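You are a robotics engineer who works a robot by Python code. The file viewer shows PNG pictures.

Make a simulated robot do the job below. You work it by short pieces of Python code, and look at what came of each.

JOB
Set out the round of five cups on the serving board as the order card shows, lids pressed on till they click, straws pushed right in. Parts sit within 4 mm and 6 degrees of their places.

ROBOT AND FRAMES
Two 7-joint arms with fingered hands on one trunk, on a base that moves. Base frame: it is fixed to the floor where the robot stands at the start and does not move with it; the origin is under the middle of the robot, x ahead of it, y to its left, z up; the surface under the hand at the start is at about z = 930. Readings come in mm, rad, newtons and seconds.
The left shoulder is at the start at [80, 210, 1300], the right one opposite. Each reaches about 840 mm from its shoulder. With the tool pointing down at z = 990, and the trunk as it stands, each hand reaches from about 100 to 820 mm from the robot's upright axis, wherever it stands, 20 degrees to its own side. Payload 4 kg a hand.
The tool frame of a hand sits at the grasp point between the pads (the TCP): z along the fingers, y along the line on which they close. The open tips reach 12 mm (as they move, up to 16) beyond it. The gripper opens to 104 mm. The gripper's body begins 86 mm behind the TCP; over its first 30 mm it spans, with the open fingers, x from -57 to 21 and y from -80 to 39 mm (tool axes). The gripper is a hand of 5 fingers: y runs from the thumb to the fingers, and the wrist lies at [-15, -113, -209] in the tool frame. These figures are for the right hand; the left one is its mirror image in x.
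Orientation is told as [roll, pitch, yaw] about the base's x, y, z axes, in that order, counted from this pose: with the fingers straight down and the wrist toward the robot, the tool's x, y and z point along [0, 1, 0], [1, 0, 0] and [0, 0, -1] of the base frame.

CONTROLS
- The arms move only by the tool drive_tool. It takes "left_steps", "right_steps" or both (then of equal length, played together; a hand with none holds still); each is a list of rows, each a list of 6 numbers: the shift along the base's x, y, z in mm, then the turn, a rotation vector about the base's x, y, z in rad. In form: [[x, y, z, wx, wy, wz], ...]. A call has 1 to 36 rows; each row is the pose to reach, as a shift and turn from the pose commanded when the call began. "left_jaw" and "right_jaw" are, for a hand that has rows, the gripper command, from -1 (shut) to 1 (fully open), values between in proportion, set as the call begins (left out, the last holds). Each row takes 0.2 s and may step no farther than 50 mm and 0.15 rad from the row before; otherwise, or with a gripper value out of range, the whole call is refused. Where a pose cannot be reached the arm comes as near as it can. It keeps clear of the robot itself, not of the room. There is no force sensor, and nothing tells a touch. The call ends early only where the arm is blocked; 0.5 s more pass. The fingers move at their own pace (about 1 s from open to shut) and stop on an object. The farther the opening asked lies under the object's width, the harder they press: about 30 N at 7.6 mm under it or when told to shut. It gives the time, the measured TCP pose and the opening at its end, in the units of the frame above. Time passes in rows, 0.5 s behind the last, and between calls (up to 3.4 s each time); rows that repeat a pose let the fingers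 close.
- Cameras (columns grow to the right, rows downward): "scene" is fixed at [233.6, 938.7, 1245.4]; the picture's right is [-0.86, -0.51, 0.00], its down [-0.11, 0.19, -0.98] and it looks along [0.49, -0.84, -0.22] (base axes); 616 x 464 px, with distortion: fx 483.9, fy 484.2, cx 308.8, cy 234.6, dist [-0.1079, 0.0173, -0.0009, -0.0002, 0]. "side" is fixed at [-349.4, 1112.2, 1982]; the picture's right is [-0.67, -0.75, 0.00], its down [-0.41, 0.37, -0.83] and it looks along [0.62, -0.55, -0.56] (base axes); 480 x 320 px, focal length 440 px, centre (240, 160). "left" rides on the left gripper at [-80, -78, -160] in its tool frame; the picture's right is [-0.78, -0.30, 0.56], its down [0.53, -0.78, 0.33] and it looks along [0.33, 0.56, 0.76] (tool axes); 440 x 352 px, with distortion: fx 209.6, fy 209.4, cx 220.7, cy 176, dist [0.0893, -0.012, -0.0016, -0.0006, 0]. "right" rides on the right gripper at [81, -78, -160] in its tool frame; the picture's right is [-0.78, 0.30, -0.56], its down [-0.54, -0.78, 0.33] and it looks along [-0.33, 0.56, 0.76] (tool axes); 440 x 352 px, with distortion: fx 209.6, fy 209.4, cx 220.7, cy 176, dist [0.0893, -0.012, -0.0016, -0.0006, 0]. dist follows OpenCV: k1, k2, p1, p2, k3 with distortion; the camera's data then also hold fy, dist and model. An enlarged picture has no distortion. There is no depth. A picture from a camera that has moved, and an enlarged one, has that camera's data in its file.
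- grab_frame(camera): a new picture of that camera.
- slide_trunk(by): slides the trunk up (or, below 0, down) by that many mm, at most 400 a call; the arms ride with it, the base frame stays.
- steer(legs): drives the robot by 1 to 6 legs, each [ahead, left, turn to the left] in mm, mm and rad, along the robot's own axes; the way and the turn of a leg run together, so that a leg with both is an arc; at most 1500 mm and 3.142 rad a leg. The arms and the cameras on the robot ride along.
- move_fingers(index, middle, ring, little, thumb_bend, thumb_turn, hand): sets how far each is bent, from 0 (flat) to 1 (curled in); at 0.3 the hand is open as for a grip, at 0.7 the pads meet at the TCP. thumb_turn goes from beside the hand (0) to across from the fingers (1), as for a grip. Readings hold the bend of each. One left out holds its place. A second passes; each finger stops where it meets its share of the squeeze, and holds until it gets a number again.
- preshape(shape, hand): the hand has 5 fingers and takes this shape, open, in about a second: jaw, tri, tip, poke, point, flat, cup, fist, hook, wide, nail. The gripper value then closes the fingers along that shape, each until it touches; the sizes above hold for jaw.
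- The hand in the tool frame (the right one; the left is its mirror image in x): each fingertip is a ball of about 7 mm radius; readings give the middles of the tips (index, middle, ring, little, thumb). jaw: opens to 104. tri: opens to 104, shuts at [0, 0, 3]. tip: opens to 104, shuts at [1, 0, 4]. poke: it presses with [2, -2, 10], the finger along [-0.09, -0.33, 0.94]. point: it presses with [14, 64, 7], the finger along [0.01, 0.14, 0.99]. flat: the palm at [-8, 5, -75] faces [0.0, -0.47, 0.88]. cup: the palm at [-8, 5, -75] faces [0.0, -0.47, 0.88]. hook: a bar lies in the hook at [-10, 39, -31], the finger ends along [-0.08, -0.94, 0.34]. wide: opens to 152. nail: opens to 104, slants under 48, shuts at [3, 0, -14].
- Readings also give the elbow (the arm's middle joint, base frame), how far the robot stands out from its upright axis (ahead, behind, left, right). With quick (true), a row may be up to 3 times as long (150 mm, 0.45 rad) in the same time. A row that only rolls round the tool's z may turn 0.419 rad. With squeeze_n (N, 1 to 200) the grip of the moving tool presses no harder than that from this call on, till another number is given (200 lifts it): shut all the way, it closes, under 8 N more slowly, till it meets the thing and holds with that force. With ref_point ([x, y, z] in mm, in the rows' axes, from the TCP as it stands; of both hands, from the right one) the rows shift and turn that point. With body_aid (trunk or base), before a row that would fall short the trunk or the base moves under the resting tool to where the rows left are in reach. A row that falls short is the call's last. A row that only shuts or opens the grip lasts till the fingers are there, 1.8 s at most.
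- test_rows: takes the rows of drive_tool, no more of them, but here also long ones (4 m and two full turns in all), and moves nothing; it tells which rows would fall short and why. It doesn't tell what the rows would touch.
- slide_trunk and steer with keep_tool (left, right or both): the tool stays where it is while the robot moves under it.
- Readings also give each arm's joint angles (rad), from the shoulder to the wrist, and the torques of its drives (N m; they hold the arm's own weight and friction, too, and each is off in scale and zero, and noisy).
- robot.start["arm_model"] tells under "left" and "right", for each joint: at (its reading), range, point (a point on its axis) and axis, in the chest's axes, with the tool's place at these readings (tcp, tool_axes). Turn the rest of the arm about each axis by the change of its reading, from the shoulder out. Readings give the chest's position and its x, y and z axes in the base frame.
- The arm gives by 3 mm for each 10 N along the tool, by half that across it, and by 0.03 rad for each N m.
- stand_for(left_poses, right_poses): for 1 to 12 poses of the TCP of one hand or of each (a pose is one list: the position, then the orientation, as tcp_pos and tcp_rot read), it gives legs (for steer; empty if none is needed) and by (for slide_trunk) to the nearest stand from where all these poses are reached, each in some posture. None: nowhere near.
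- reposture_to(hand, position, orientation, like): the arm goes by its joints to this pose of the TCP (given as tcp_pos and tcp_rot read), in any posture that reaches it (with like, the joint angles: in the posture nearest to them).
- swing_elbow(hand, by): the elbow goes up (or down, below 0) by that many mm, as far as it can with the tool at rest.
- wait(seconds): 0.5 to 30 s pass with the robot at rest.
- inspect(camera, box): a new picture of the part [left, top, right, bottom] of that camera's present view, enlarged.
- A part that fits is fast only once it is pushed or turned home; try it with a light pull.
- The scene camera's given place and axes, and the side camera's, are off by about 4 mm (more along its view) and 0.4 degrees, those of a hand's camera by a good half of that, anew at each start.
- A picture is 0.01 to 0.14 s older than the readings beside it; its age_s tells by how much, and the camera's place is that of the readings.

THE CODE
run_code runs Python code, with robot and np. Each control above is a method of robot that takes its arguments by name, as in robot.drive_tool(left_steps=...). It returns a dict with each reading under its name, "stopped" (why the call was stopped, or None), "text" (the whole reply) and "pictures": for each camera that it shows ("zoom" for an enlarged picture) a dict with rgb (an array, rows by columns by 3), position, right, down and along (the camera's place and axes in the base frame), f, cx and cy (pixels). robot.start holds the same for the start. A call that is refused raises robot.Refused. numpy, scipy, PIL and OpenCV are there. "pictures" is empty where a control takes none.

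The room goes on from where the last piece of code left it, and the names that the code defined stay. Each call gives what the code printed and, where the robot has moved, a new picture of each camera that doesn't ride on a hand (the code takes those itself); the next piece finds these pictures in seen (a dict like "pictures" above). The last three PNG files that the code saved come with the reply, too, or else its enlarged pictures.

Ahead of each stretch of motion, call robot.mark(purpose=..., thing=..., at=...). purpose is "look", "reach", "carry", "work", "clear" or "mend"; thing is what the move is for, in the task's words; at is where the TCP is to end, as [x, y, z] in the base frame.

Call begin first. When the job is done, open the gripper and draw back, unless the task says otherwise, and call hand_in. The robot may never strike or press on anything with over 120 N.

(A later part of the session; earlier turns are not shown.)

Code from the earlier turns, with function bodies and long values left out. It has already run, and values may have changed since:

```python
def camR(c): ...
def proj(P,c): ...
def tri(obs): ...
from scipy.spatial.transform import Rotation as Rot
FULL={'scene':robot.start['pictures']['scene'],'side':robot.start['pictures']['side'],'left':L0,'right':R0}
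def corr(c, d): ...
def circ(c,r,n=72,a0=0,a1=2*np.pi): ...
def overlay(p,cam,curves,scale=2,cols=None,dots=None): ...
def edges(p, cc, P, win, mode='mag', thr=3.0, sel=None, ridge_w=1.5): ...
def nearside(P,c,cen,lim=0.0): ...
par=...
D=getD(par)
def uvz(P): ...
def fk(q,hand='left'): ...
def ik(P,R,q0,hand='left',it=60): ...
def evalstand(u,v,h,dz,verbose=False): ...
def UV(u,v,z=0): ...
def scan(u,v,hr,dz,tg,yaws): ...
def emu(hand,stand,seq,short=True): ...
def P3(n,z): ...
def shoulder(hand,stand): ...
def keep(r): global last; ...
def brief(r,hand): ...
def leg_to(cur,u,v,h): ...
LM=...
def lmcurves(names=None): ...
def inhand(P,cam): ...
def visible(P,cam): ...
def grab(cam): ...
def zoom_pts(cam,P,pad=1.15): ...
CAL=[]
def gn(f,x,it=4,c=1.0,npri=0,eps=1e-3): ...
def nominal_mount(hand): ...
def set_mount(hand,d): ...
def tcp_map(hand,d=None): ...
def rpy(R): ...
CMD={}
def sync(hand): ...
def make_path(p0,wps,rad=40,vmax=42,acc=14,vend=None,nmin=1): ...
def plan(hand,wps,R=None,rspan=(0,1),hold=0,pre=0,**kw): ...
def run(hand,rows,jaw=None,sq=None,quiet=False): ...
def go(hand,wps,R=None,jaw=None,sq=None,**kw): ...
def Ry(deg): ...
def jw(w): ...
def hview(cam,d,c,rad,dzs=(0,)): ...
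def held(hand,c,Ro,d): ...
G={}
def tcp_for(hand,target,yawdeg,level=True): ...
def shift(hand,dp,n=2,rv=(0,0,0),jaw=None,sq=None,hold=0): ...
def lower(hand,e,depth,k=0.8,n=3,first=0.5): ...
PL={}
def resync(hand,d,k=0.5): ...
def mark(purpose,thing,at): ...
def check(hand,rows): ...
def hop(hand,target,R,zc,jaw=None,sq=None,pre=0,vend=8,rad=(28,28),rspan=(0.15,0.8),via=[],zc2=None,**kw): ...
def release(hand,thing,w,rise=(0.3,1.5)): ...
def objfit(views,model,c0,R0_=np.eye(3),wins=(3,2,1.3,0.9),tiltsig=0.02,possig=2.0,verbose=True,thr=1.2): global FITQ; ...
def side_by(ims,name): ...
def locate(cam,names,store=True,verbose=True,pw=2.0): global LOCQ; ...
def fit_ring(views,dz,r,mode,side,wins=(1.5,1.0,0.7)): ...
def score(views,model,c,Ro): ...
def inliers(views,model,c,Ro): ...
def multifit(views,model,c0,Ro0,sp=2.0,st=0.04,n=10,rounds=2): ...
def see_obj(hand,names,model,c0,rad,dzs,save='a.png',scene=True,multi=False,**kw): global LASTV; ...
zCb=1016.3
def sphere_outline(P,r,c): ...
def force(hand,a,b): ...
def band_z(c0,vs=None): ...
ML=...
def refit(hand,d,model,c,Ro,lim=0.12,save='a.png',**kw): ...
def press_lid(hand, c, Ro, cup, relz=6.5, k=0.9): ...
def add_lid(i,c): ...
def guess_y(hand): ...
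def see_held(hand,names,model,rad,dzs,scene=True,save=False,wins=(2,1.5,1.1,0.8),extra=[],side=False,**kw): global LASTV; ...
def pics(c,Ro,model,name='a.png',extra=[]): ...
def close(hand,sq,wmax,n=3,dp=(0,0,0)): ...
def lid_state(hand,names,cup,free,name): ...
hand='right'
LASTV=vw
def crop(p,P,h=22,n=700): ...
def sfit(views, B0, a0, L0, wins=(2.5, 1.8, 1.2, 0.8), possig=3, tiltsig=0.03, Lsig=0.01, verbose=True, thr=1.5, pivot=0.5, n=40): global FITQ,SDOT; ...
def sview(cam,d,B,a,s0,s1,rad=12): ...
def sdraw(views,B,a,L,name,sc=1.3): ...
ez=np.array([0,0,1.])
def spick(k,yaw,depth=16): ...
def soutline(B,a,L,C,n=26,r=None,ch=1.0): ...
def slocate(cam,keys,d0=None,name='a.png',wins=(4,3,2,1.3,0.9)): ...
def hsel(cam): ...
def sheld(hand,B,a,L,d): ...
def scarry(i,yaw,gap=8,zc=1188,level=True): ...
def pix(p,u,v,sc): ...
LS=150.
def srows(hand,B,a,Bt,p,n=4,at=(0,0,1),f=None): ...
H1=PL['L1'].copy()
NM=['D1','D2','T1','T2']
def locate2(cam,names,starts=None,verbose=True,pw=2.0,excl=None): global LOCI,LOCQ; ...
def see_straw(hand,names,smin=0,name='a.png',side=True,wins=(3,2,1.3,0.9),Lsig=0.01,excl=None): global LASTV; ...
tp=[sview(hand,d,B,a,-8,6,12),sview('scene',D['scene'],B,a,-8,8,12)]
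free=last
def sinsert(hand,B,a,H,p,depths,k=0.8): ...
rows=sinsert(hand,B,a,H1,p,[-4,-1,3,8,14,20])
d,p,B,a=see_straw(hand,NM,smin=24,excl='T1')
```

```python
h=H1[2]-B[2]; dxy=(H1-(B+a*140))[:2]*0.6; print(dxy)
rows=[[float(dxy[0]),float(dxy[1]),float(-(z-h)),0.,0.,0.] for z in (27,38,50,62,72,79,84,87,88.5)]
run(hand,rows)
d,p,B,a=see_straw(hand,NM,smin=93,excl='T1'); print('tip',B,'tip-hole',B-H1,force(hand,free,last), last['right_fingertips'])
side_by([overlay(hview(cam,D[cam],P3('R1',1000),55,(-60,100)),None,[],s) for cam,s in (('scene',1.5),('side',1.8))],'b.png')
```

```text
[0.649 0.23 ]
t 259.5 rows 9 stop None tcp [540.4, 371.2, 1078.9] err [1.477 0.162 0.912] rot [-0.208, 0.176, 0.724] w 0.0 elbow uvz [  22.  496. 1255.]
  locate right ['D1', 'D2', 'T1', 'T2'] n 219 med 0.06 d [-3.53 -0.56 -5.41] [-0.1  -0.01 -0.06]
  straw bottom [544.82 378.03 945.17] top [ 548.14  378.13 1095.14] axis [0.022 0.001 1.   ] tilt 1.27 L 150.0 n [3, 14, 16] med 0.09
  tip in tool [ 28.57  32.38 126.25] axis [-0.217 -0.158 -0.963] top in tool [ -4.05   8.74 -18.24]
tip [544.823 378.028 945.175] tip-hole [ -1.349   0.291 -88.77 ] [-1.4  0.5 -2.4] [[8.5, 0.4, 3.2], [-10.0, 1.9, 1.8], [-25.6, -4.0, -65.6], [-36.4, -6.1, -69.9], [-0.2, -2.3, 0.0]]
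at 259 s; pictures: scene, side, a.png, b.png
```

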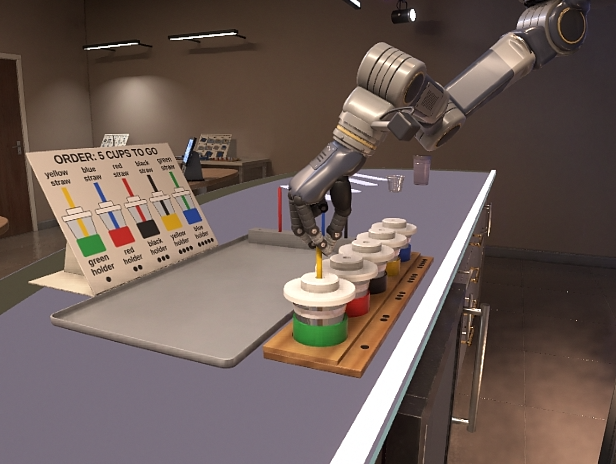

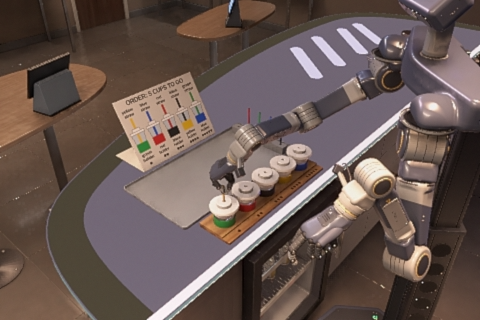

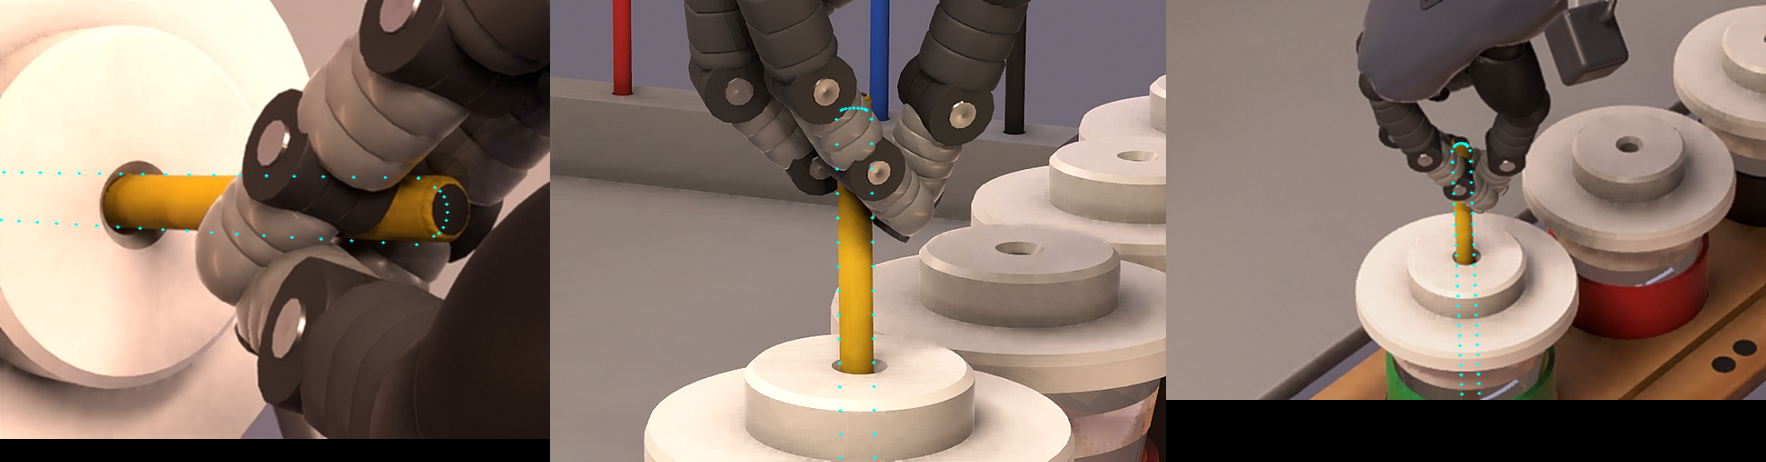

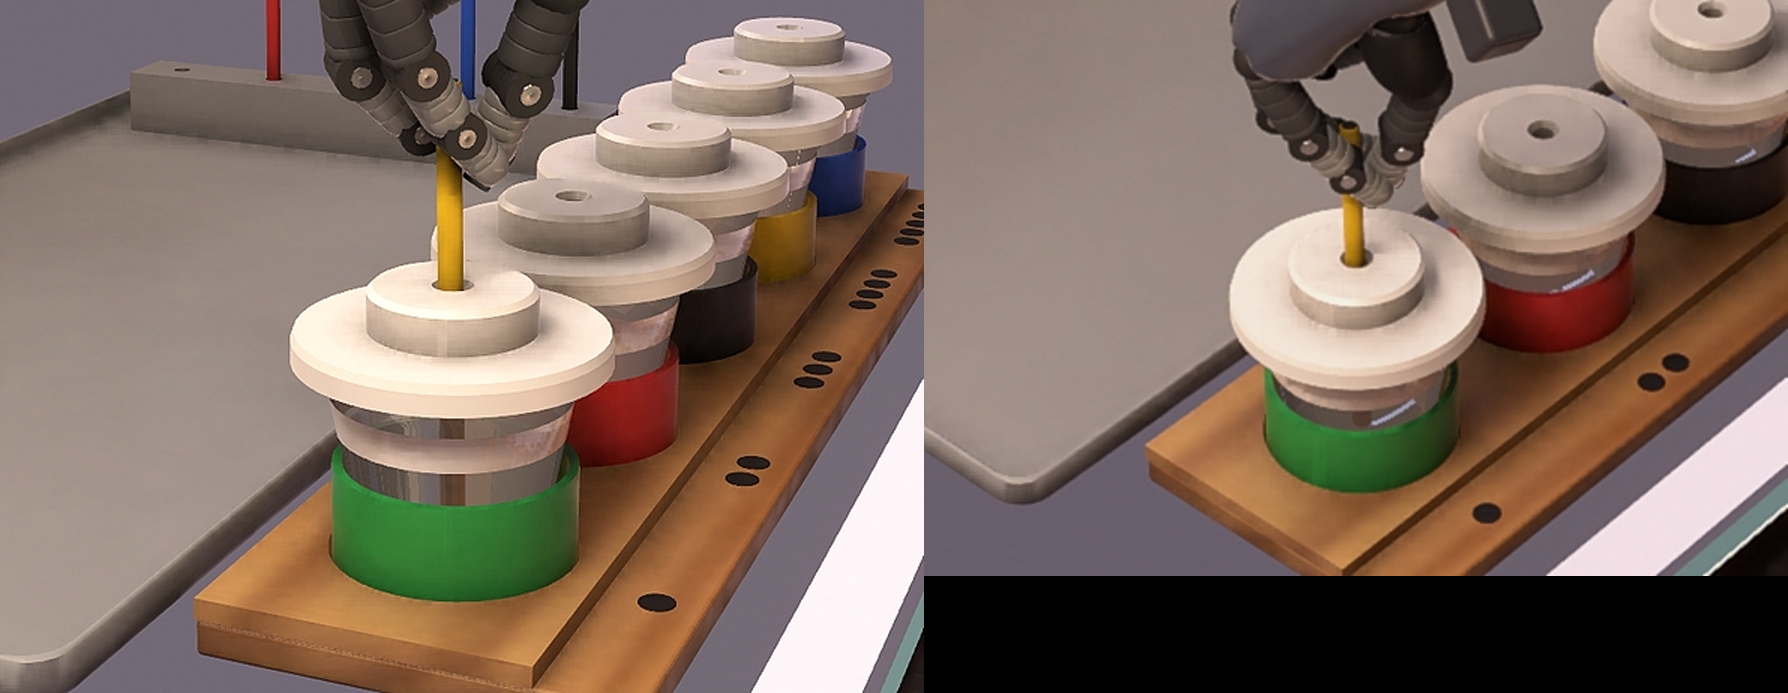

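```python
B0=B+a*3.3
vw=[(LASTV[0][0],lambda P,S,K:((S>92)&(S<105))|(K==2)|(S>138)),(LASTV[1][0],lambda P,S,K:(S>90)&(S<120)),(LASTV[2][0],lambda P,S,K:((S>92)&(S<112))|(K==2))]
B,a,L=sfit(vw,B0,a,LS,wins=(1.5,1.1,0.8),pivot=0.8,n=70); sheld(hand,B,a,L,d); sdraw(vw,B,a,L,'a.png',1.25)
vl=[(hview(hand,d,H1,55,(0,-24)),hand),(hview('scene',D['scene'],H1,55,(0,-24)),None)]
def lidfit(i,cams=('scene','side'),d=None,verbose=True):
    c0=PL[f'L{i}']; vl=[]
    for cam in cams:
        if cam in('scene','side'): grab(cam); vl.append((hview(cam,D[cam],c0,58,(0,-24)),None))
        else: vl.append((hview(cam,d,c0,55,(0,-24)),cam))
    c,Ro,cv_=objfit(vl,ML,c0,np.eye(3),wins=(2,1.5,1.1,0.8),verbose=verbose); return c,Ro
c,Ro=lidfit(1); print(c-H1)
```

```text
straw bottom [545.08 377.49 949.08] top [ 548.11  378.44 1099.04] axis [0.02  0.006 1.   ] tilt 1.21 L 150.0 n [25, 28, 24] med 0.10
  tip in tool [ 27.22  31.54 122.64] axis [-0.212 -0.155 -0.965] top in tool [ -4.59   8.24 -22.08]
  obj [ 546.48  377.44 1033.83] axis [0. 0. 1.] tilt 0.01 n 536 med 0.06
[ 0.306 -0.3   -0.115]
at 259 s; pictures: a.png
```

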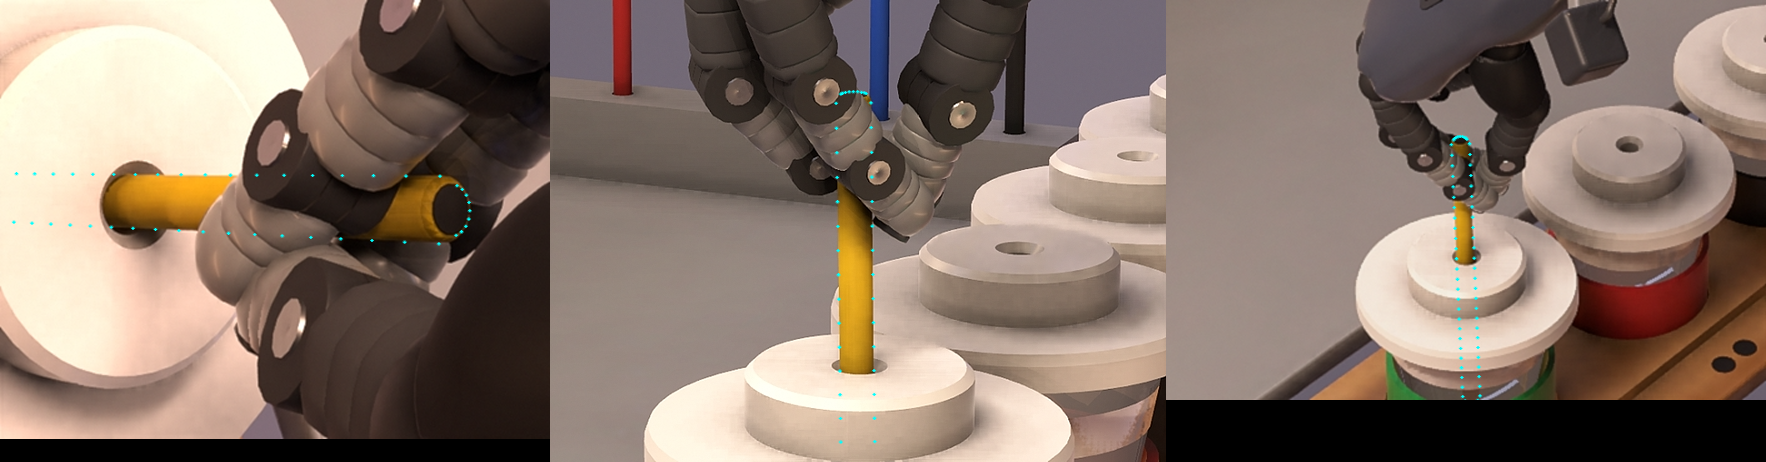

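```python
mark('clear','yellow straw',CMD[hand][0]+[0,0,40])
r=keep(robot.move_fingers(hand='right',index=0.6,middle=0.755,thumb_bend=0.56)); print(r['stopped'],r['right_bend'],r['right_fingertips'],r['right_tcp_pos'])
d=locate2(hand,NM,excl='T1'); p,R=tcp_map(hand,d); grab('scene'); grab('side')
vw=[(sview(hand,d,B,a,85,155,22),lambda P,S,K:((S>92)&(S<105))|(K==2)|(S>138)),(sview('scene',D['scene'],B,a,60,175,10),lambda P,S,K:(S>90)&(S<120)),(sview('side',D['side'],B,a,80,155,10),lambda P,S,K:((S>92)&(S<112))|(K==2))]
sdraw(vw,B,a,L,'a.png',1.25); c,Ro=lidfit(1); print(c-H1)
```

```text
None [0.7, 0.75, 1.0, 1.0, 0.58, 1.0] [[8.2, 9.4, 3.0], [-10.6, -3.0, -5.0], [-25.6, -4.0, -65.6], [-36.4, -6.1, -69.9], [-3.2, -25.8, 2.7]] [539.5, 371.4, 1078.0]
  locate right ['D1', 'D2', 'T1', 'T2'] n 208 med 0.10 d [-1.94 -0.56 -4.79] [-0.07  0.01 -0.12]
  obj [ 546.64  378.26 1034.89] axis [0.004 0.018 1.   ] tilt 1.08 n 336 med 0.38
[0.47  0.52  0.947]
at 261 s; pictures: scene, side, a.png
```

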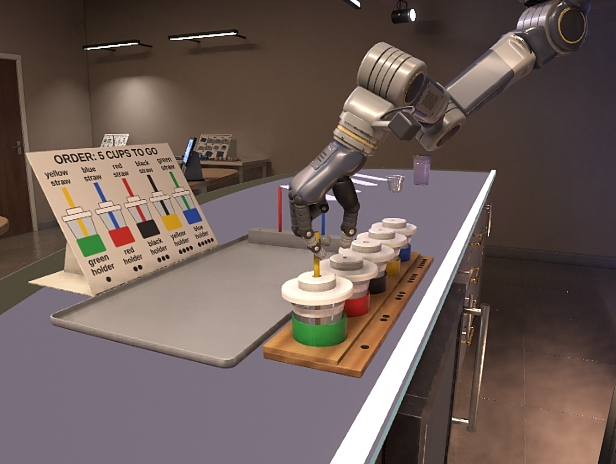

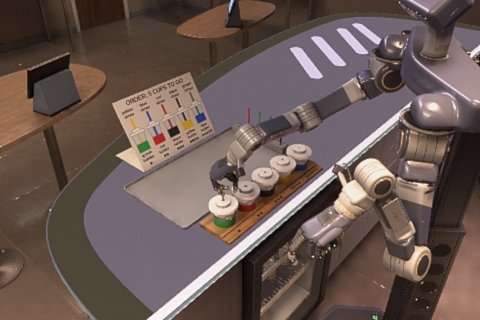

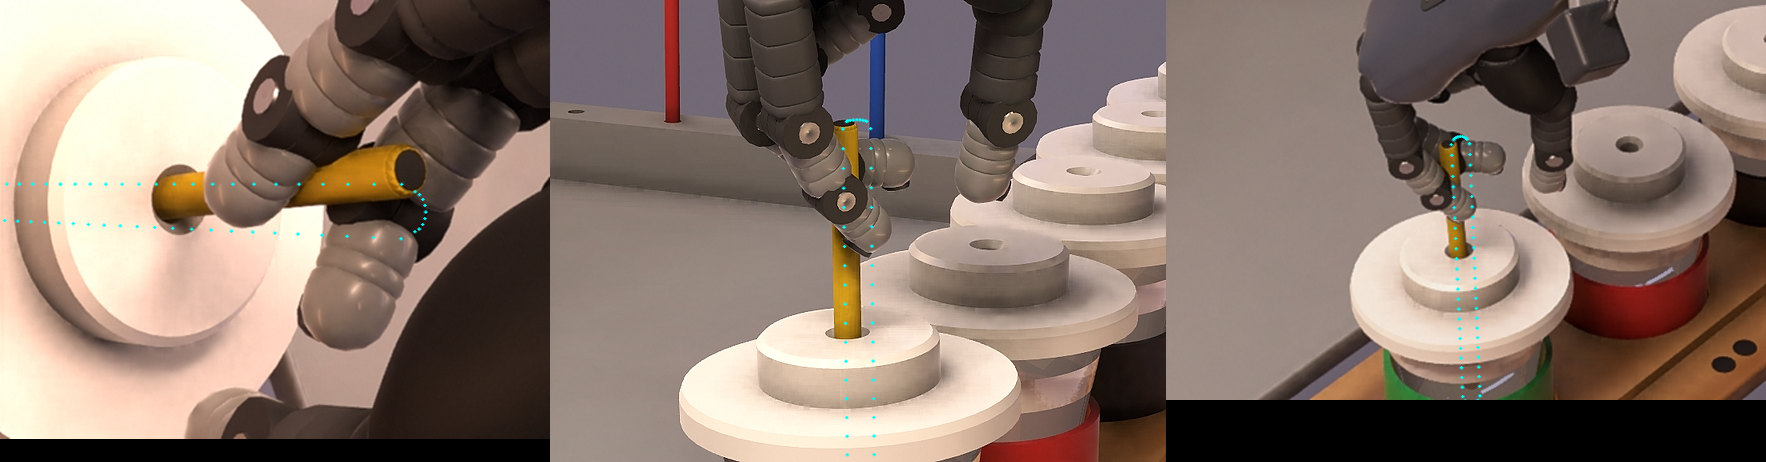

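```python
print(last['text'][:200])
grab('scene'); grab('side')
vl=[(hview(cam,D[cam],H1,62,(8,-60)),None) for cam in ('scene','side')]
c,Ro=multifit(vl,ML,H1+[2,4,1],Rot.from_rotvec([-.04,.02,0]).as_matrix(),sp=2.5,st=0.025,n=10,rounds=2)[:2]
c,Ro,cv_=objfit(vl,ML,c,Ro,wins=(1,0.8),tiltsig=.1,possig=5); print(c-H1)
side_by([overlay(q,None,cv_,s) for (q,_),s in zip(vl,(1.5,1.8))],'b.png')
a0=Ro[:,2]; d=locate2(hand,['D1','D2','T2']); p,R=tcp_map(hand,d); B0=c-a0*85
vw=[(sview(hand,d,B0,a0,85,155,22),lambda P,S,K:((S>90)&(S<100))|(K==2)|(S>132)),(sview('scene',D['scene'],B0,a0,60,175,10),lambda P,S,K:(S>90)&(S<112)|(K==2)),(sview('side',D['side'],B0,a0,80,155,10),lambda P,S,K:((S>92)&(S<112))|(K==2)|(S>135))]
B,a,L=sfit(vw,B0,a0,LS,wins=(2.5,2,1.5,1.1,0.8),pivot=0.6,n=70); sheld(hand,B,a,L,d); sdraw(vw,B,a,L,'a.png',1.25); print(R.round(3),p)
```

```text
time: 260.7
left_tcp_pos: [88.7, 482.6, 1209.5]
left_tcp_rot: [0.001, -0.004, 1.145]
left_gripper_width: 90.1
left_shape: tri
left_bend: [0.35, 0.35, 0.95, 0.96, 0.35, 0.98]
left_fingertips: [[-8.3, 5
  scores [474, 473, 326, 226, 218, 213]
  scores [474, 474, 474, 474, 473, 473]
  obj [ 550.8   378.19 1035.12] axis [0.04  0.019 0.999] tilt 2.57 n 528 med 0.06
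  obj [ 550.8   378.19 1035.12] axis [0.04  0.019 0.999] tilt 2.57 n 530 med 0.06
[4.628 0.457 1.175]
  locate right ['D1', 'D2', 'T2'] n 152 med 0.04 d [-2.14 -0.92 -5.07] [-0.08  0.04 -0.17]
  straw bottom [542.68 382.09 949.19] top [ 553.79  378.87 1098.74] axis [ 0.074 -0.021  0.997] tilt 4.42 L 150.0 n [20, 26, 30] med 0.19
  tip in tool [ 30.07  33.38 121.85] axis [-0.263 -0.133 -0.956] top in tool [ -9.38  13.37 -21.48]
[[-0.677  0.736  0.006]
 [ 0.708  0.655 -0.264]
 [-0.198 -0.174 -0.965]] [ 537.733  371.096 1078.498]
at 261 s; pictures: b.png, a.png
```

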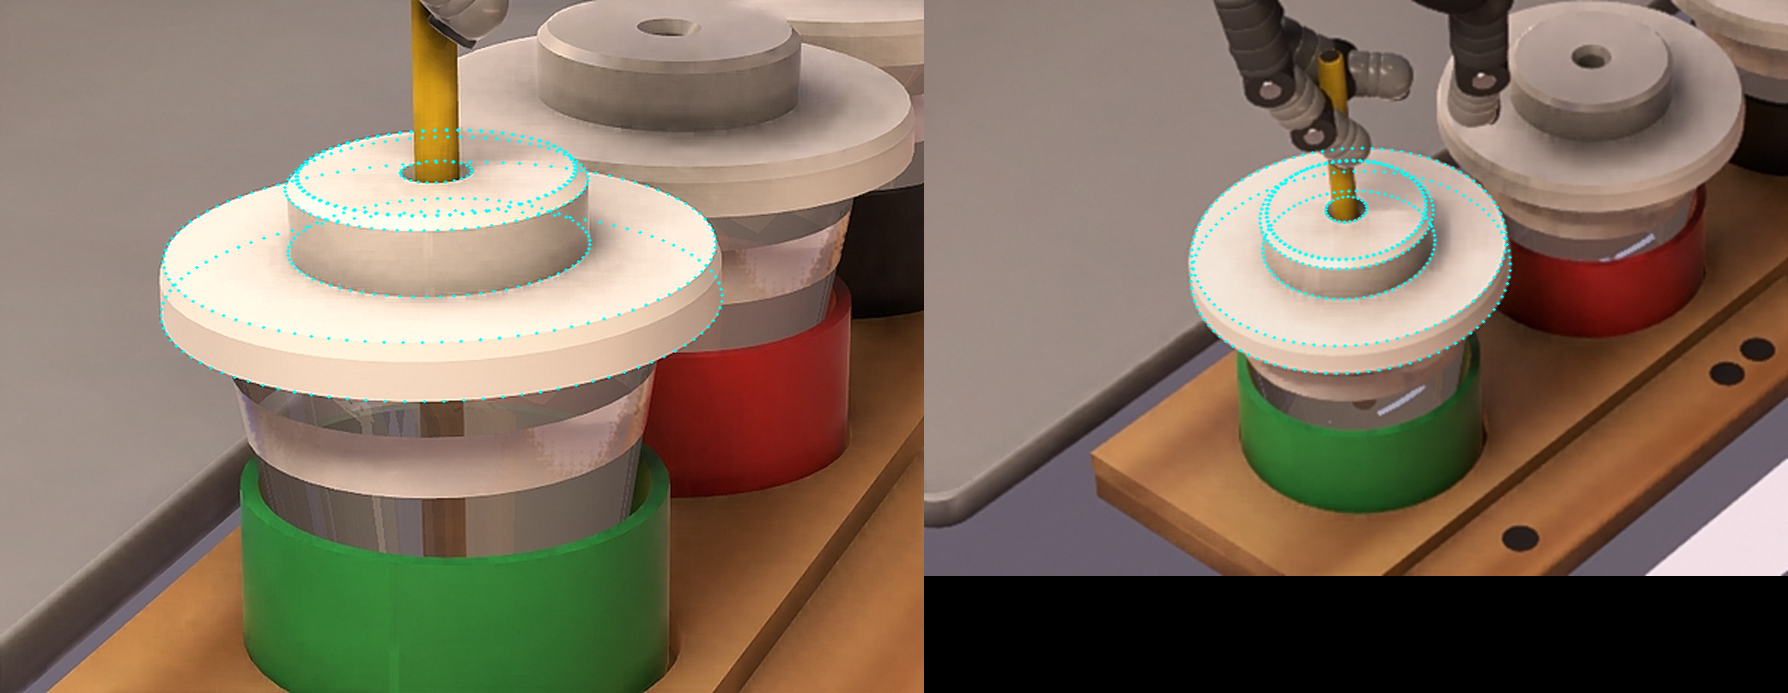

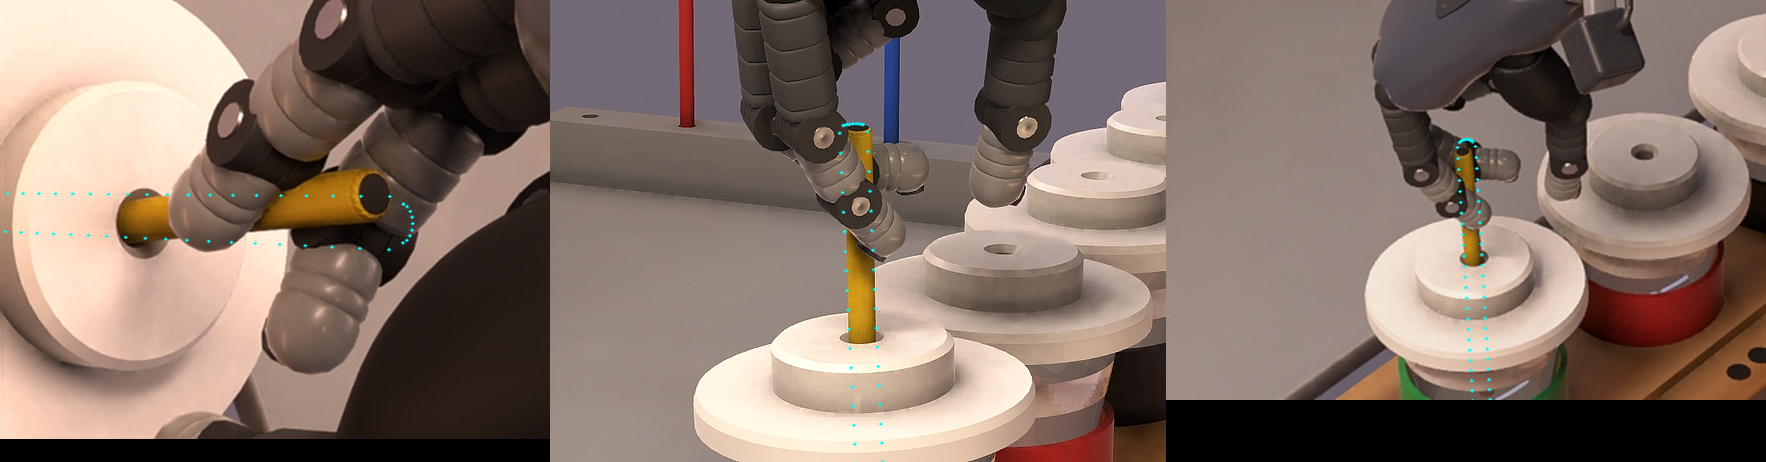

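```python
T,e_=tri([(np.array([373,192])/1.25,vw[0][0]),(np.array([859-550,129])/1.0,vw[1][0]),(np.array([1464-1166,149])/1.25,vw[2][0])]); print(T,e_)
a0=(T-c)/np.linalg.norm(T-c); B,a,L=sfit(vw,T-a0*150,a0,LS,wins=(1.3,1.0,0.8),pivot=0.8,n=70); sheld(hand,B,a,L,d); sdraw(vw,B,a,L,'a.png',1.25)
grab('scene'); side_by([overlay(hview('scene',D['scene'],p,25,(45,-15)),None,[],1.5),overlay(hview('side',D['side'],p,25,(45,-15)),None,[],1.8)],'b.png')
```

```text
[ 548.775  384.633 1100.012] [0.626 0.591 1.046]
  straw bottom [551.73 371.69 950.47] top [ 548.68  384.93 1099.86] axis [-0.02   0.088  0.996] tilt 5.20 L 150.0 n [29, 27, 33] med 0.07
  tip in tool [ 16.32  33.01 123.41] axis [-0.121 -0.131 -0.984] top in tool [ -1.85  13.38 -24.19]
at 261 s; pictures: a.png, b.png
```

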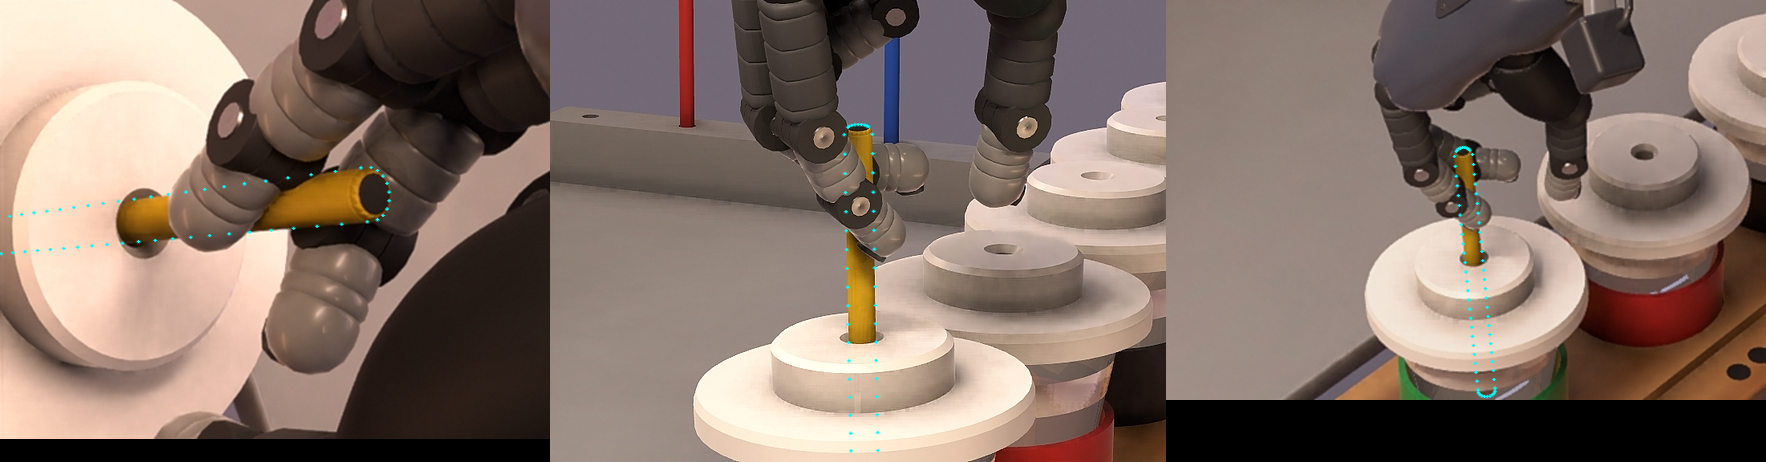

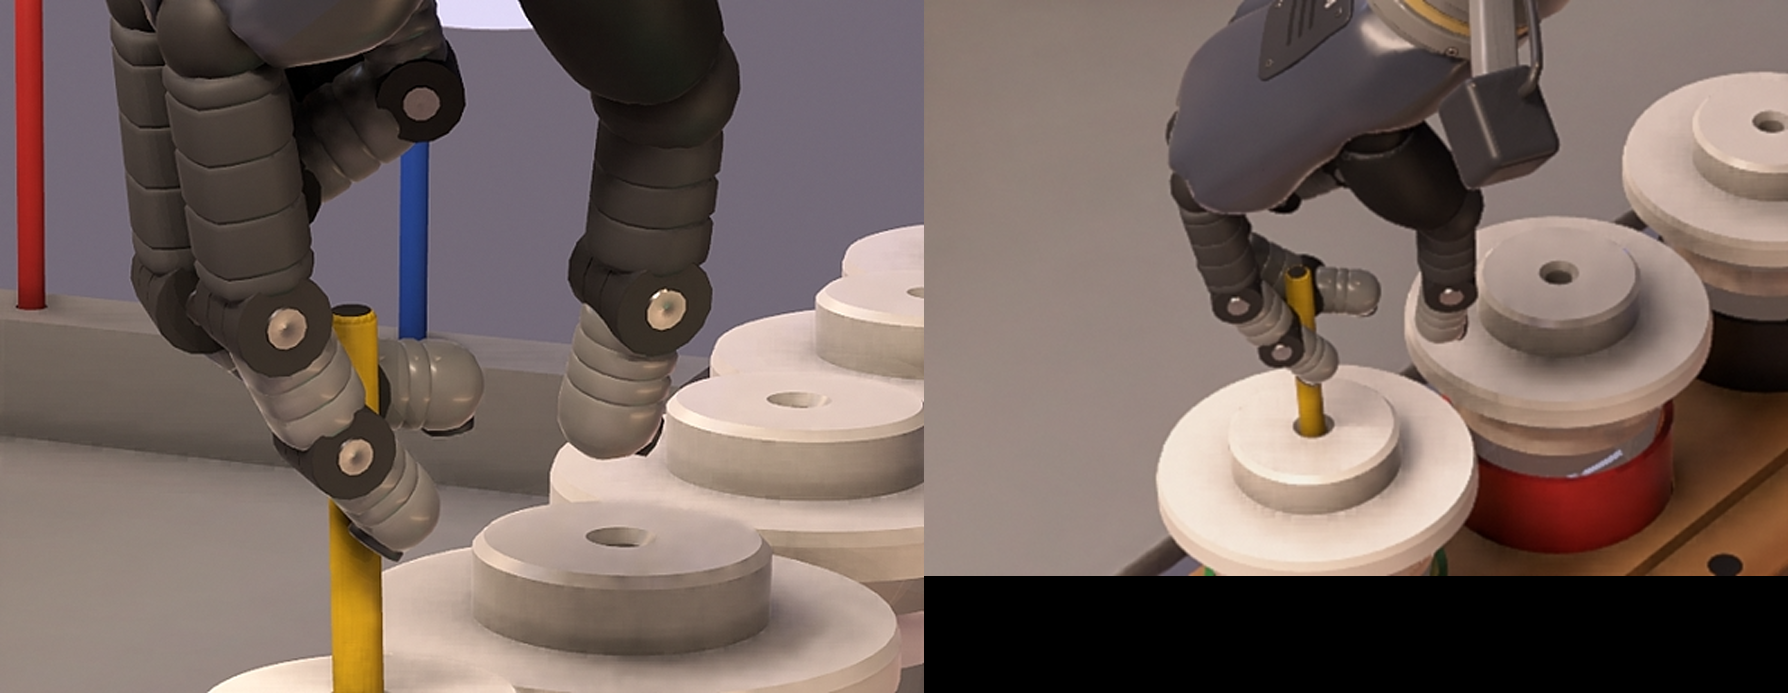

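```python
mark('mend','yellow straw',CMD[hand][0]+[-4.5,-5,0])
shift(hand,[-4.5,-5,0],2)
r=keep(robot.move_fingers(hand='right',index=0.55)); print(r['stopped'],r['right_bend'],r['right_fingertips'],r['right_tcp_pos'])
def state(i,name='a.png',hand_names=None,T0=None,show=True):
    global d,p,R
    H=PL[f'L{i}']; grab('scene'); grab('side')
    vl=[(hview(cam,D[cam],H,58,(8,-30)),None) for cam in ('scene','side')]
    c,Ro,cv_=objfit(vl,ML,H,np.eye(3),wins=(2,1.5,1.1,0.8),verbose=False)
    if FITQ>0.12:
        c,Ro=multifit(vl,ML,H,np.eye(3),sp=3,st=0.03,n=12,rounds=2)[:2]; c,Ro,cv_=objfit(vl,ML,c,Ro,wins=(1,0.8),tiltsig=.1,possig=5,verbose=False)
    print('  lid',i,'off',(c-H).round(2),'axis',Ro[:,2].round(3),'q %.2f'%FITQ); return c,Ro
c,Ro=state(1); d=locate2(hand,['D1','D2','T2']); p,R=tcp_map(hand,d)
vw=[(sview(hand,d,H1-85*ez,ez,85,155,22),0),(sview('scene',D['scene'],H1-85*ez,ez,60,175,10),0),(sview('side',D['side'],H1-85*ez,ez,80,155,10),0)]
sdraw(vw,H1-85*ez,ez,LS,'a.png',1.25)
```

```text
t 262.0 rows 2 stop None tcp [534.6, 365.3, 1079.5] err [ 0.177 -0.738  1.512] rot [-0.203, 0.175, 0.728] w 25.9 elbow uvz [  23.  492. 1252.]
None [0.64, 0.73, 1.0, 1.0, 0.58, 1.0] [[10.4, 16.0, 3.4], [-10.2, -0.4, -2.1], [-25.6, -4.0, -65.6], [-36.4, -6.1, -69.9], [-3.2, -25.8, 2.7]] [534.6, 365.0, 1079.2]
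  scores [279, 247, 216, 179, 169, 165]
  scores [320, 314, 308, 304, 276, 261]
  obj [ 546.66  379.62 1038.63] axis [ 0.03  -0.006  1.   ] tilt 1.74 n 408 med 0.10
  lid 1 off [0.55 1.84 4.61] axis [ 0.03  -0.007  1.   ] q 0.11
  locate right ['D1', 'D2', 'T2'] n 143 med 0.04 d [-2.14 -1.43 -6.  ] [-0.09 -0.01 -0.08]
at 263 s; pictures: scene, side, a.png
```

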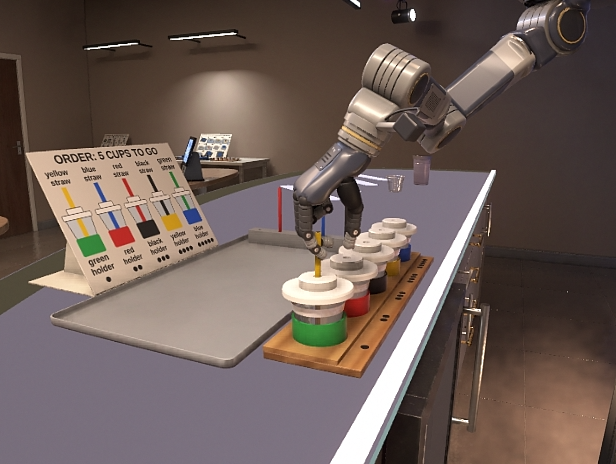

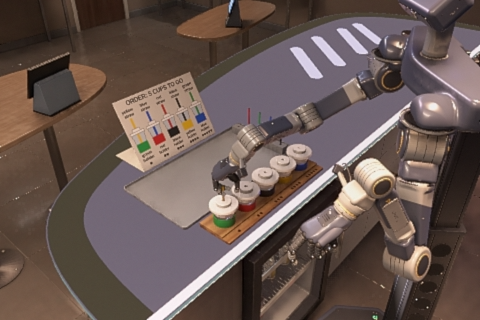

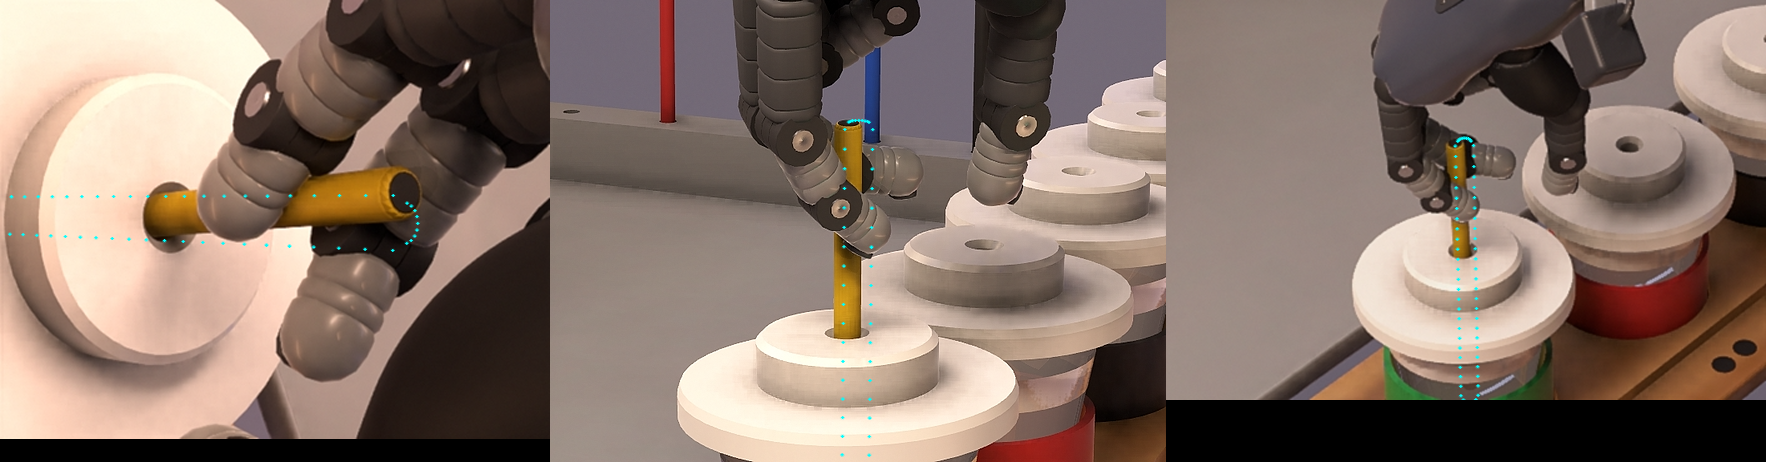

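```python
r=keep(robot.test_rows(right_steps=[[0,0,1,0,0,0]])) if False else None
grab('scene'); grab('side'); d=locate2(hand,['D1','D2','T2']); p,R=tcp_map(hand,d)
vl=[(hview(cam,D[cam],H1,62,(8,-60)),None) for cam in ('scene','side')]
c,Ro=multifit(vl,ML,H1+[4,0,1],Rot.from_rotvec([-.01,.04,0]).as_matrix(),sp=1.5,st=0.02,n=10,rounds=2)[:2]
c,Ro,cv_=objfit(vl,ML,c,Ro,wins=(1,0.8),tiltsig=.1,possig=5); print(c-H1)
side_by([overlay(q,None,cv_,s) for (q,_),s in zip(vl,(1.5,1.8))],'b.png')
T,e_=tri([(np.array([404,190])/1.25,vw[0][0]),(np.array([848-550,124])/1.0,vw[1][0]),(np.array([1456-1166,144])/1.25,vw[2][0])]); print(T,e_)
sel3=[lambda P,S,K:((S>90)&(S<100))|(K==2)|(S>132),lambda P,S,K:(S>90)&(S<112)|(K==2),lambda P,S,K:((S>92)&(S<112))|(K==2)|(S>135)]
vw=[(q[0],s) for q,s in zip(vw,sel3)]
a0=(T-c)/np.linalg.norm(T-c); B,a,L=sfit(vw,T-a0*150,a0,LS,wins=(1.3,1.0,0.8),pivot=0.8,n=70); sheld(hand,B,a,L,d); sdraw(vw,B,a,L,'a.png',1.25)
for z in (-20,-10,0,5): print(z,(G[hand][0]+G[hand][1]*(z-G[hand][0][2])/G[hand][1][2]).round(1))
print(force(hand,free,last))
```

```text
locate right ['D1', 'D2', 'T2'] n 142 med 0.04 d [-2.17 -1.47 -6.  ] [-0.1  -0.   -0.09]
  scores [473, 473, 473, 473, 473, 473]
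  scores [474, 473, 473, 473, 473, 473]
  obj [ 550.19  376.66 1034.72] axis [ 0.026 -0.003  1.   ] tilt 1.50 n 524 med 0.06
  obj [ 550.19  376.67 1034.73] axis [ 0.026 -0.003  1.   ] tilt 1.50 n 526 med 0.06
[ 4.015 -1.071  0.78 ]
[ 547.146  382.162 1099.41 ] [0.259 0.166 0.384]
  straw bottom [552.46 371.75 949.91] top [ 547.26  382.04 1099.46] axis [-0.035  0.069  0.997] tilt 4.41 L 150.0 n [30, 26, 34] med 0.08
  tip in tool [ 16.32  39.54 121.47] axis [-0.126 -0.155 -0.98 ] top in tool [ -2.65  16.28 -25.5 ]
-20 [ -1.9  17.1 -20. ]
-10 [ -0.6  18.7 -10. ]
0 [ 0.6 20.3  0. ]
5 [ 1.3 21.1  5. ]
[-0.8 -1.4 -2.1]
at 263 s; pictures: b.png, a.png
```

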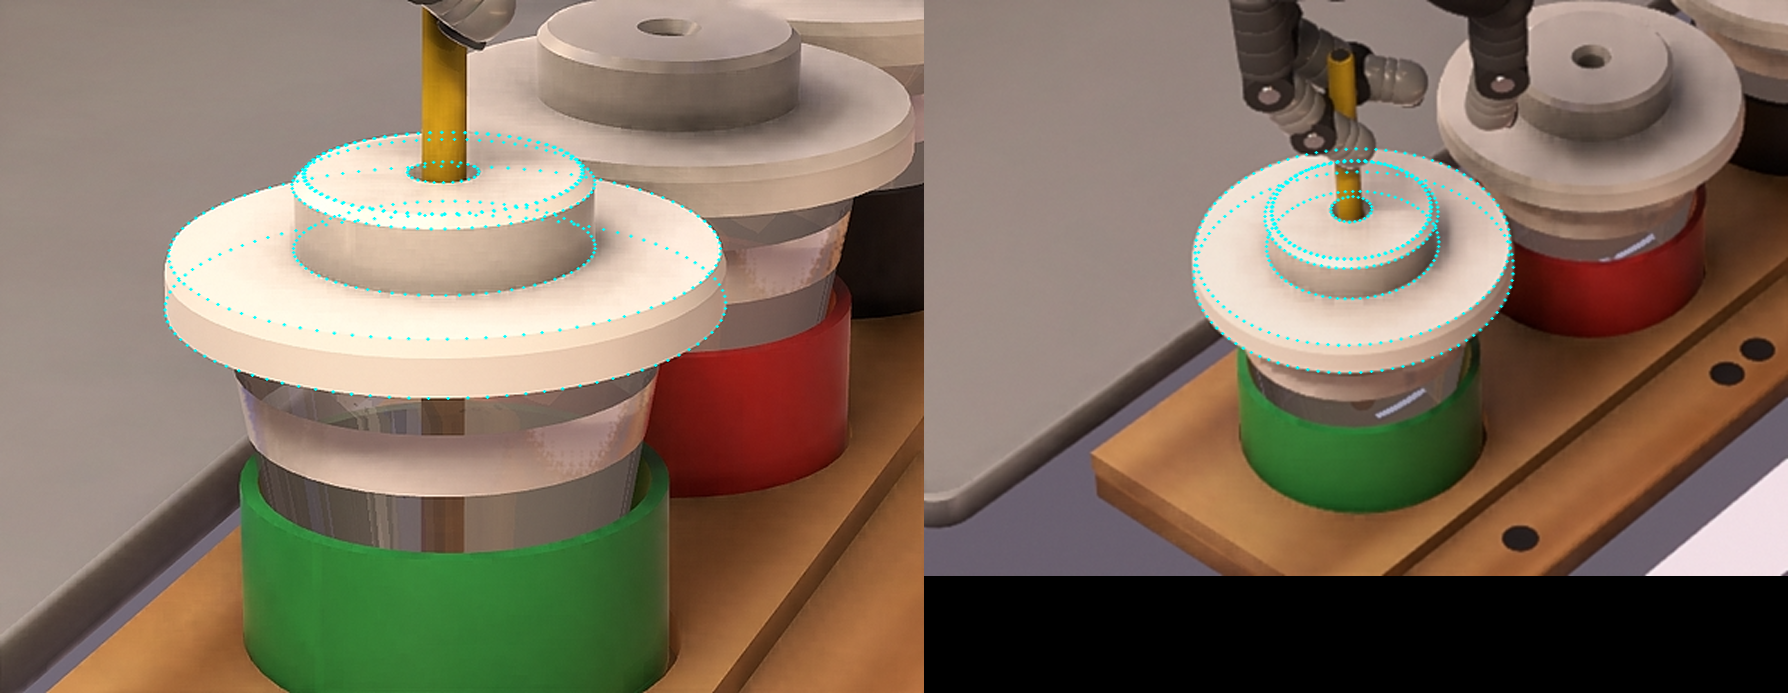

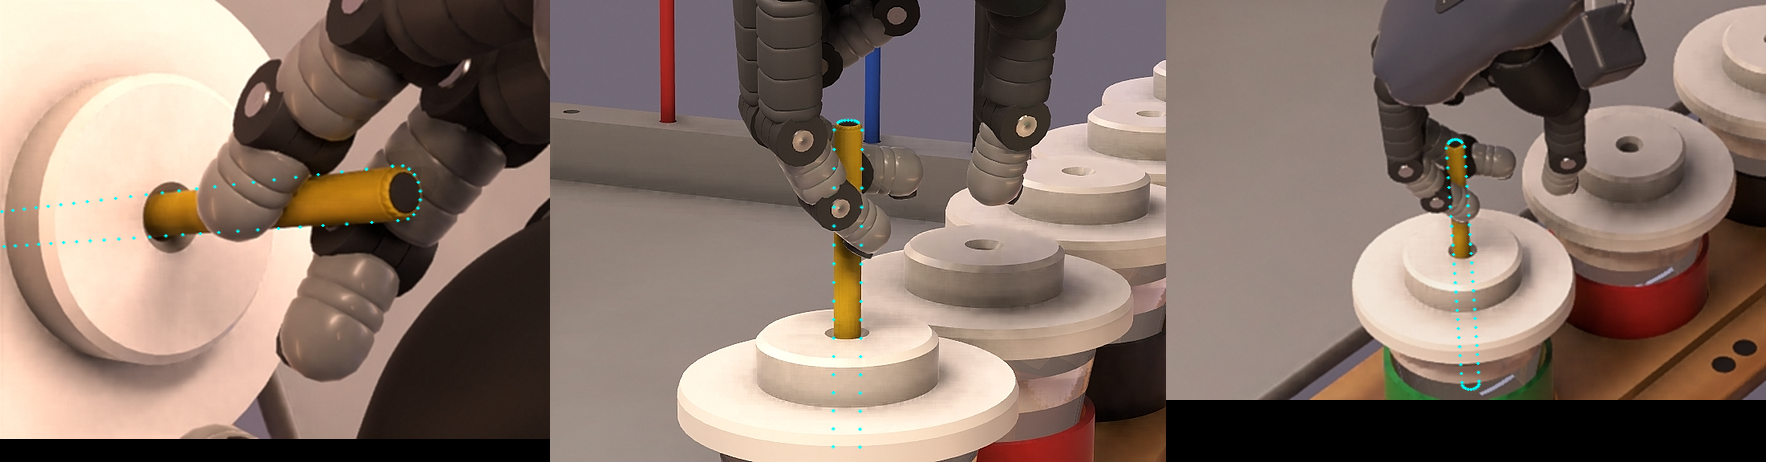

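```python
piv=p+R@np.array([-0.6,18.7,-10]); tgt=np.r_[H1[:2],piv[2]]
for sgn in (1,-1):
    Rn=Rot.from_rotvec(sgn*np.radians(15)*R[:,1]).as_matrix()@R; print(sgn,(Rn.T@ez).round(3))
sgn=1 if (Rot.from_rotvec(np.radians(15)*R[:,1]).as_matrix()@R)[2,0]>0 else -1
rv=sgn*np.radians(15)*R[:,1]
rows=[[float(q) for q in np.r_[(tgt-piv)*x+Rot.from_rotvec(rv*x).apply(p-piv)-(p-piv),rv*x]] for x in (0.15,0.45,0.8,1.0)]
print(np.array(rows).round(2)); check(hand,rows); run(hand,rows,sq=30); print(last['right_bend'],last['right_fingertips'])
def look1():
    global d,p,R,vw,c,Ro
    c,Ro=state(1); d=locate2(hand,['D1','D2','T2']); p,R=tcp_map(hand,d)
    vw=[(sview(hand,d,H1-85*ez,ez,85,155,22),0),(sview('scene',D['scene'],H1-85*ez,ez,60,175,10),0),(sview('side',D['side'],H1-85*ez,ez,80,155,10),0)]
    sdraw(vw,H1-85*ez,ez,LS,'a.png',1.25)
look1()
```

```text
1 [ 0.057 -0.175 -0.983]
-1 [-0.442 -0.175 -0.88 ]
[[-0.5  -0.2  -0.05  0.03  0.03 -0.01]
 [-1.51 -0.59 -0.1   0.09  0.08 -0.02]
 [-2.67 -1.04 -0.08  0.15  0.14 -0.04]
 [-3.33 -1.29 -0.03  0.19  0.17 -0.05]]
t 264.8 rows 4 stop None tcp [531.8, 364.8, 1077.8] err [ 0.703  0.049 -0.155] rot [0.057, 0.172, 0.724] w 38.3 elbow uvz [  60.  494. 1226.]
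[0.54, 0.74, 1.0, 1.0, 0.58, 1.0] [[6.2, 26.7, 4.0], [-9.6, -0.5, -3.8], [-25.6, -4.0, -65.6], [-36.4, -6.1, -69.9], [-3.2, -25.8, 2.7]]
  lid 1 off [-0.18 -0.79 -0.07] axis [ 0. -0.  1.] q 0.06
  locate right ['D1', 'D2', 'T2'] n 153 med 0.05 d [-0.78  0.05 -4.61] [-0.13  0.06 -0.08]
at 265 s; pictures: scene, side, a.png
```

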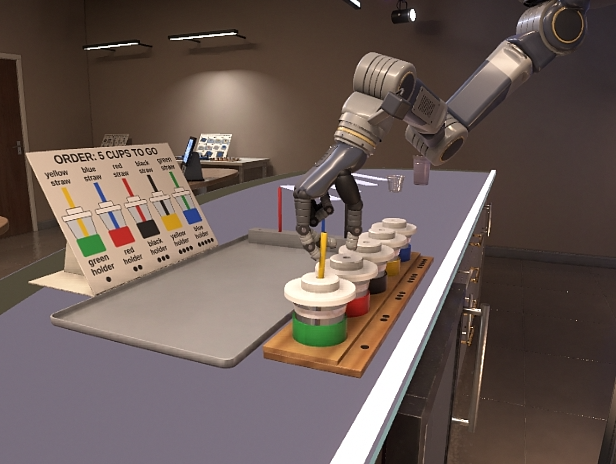

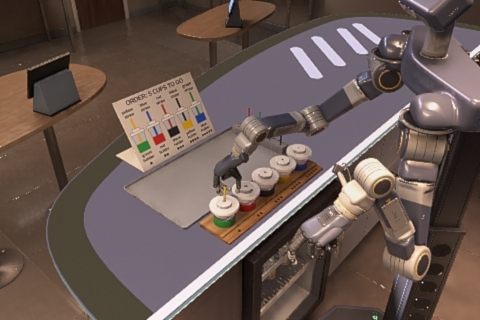

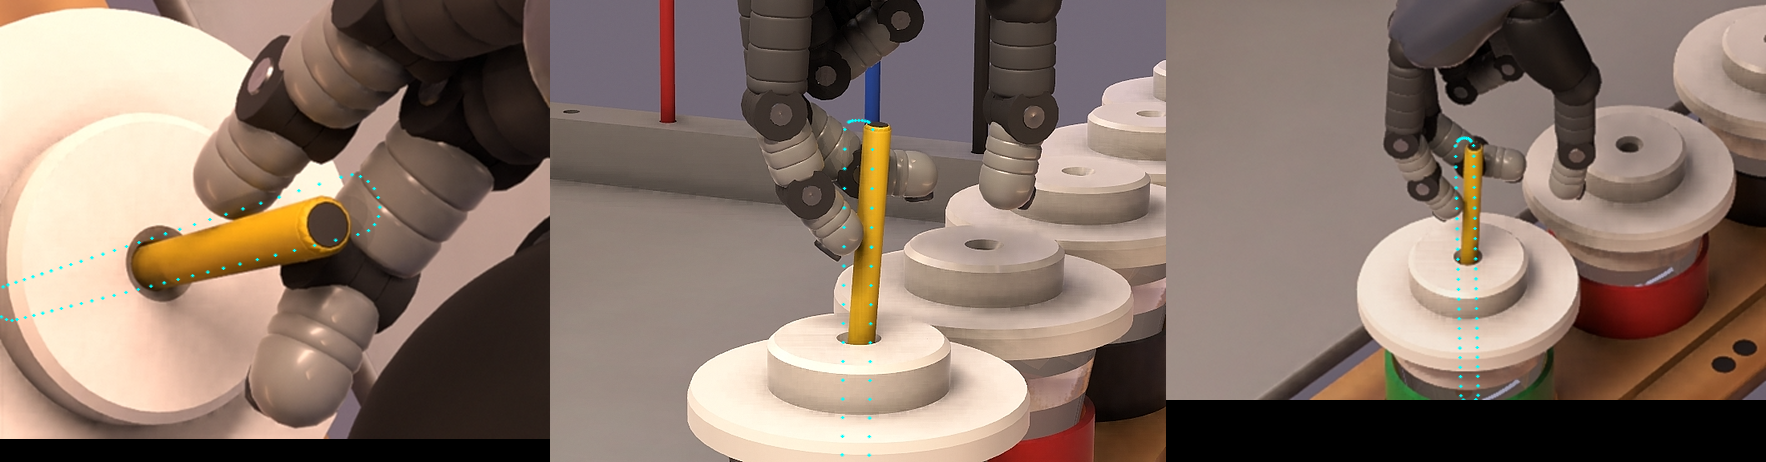

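```python
T,e_=tri([(np.array([328,223])/1.25,vw[0][0]),(np.array([878-550,126])/1.0,vw[1][0]),(np.array([1474-1166,147])/1.25,vw[2][0])]); print(T,e_)
sa=lambda P,S,K:(S>90)&(K!=1); vw=[(q[0],sa) for q in vw]
a0=(T-c)/np.linalg.norm(T-c); B,a,L=sfit(vw,T-a0*150,a0,LS,wins=(1.3,1.0,0.8),pivot=0.8,n=70); sheld(hand,B,a,L,d); sdraw(vw,B,a,L,'a.png',1.25)
for z in (-20,-10,0,5): print(z,(G[hand][0]+G[hand][1]*(z-G[hand][0][2])/G[hand][1][2]).round(1))
print('at lid top',B+a*85-c, 'lid',c-P3('R1',zCb))
```

```text
[ 540.725  376.73  1098.638] [0.165 0.313 0.193]
  straw bottom [550.48 377.52 948.02] top [ 540.81  376.61 1097.7 ] axis [-0.065 -0.006  0.998] tilt 3.71 L 150.0 n [61, 59, 59] med 0.08
  tip in tool [-10.21  45.13 123.27] axis [ 0.093 -0.222 -0.971] top in tool [  3.76  11.91 -22.33]
-20 [  3.5  12.4 -20. ]
-10 [  2.6  14.7 -10. ]
0 [ 1.6 17.   0. ]
5 [ 1.1 18.1  5. ]
at lid top [-0.989  0.056 -1.042] lid [ 1.236 -0.934 17.579]
at 265 s; pictures: a.png
```

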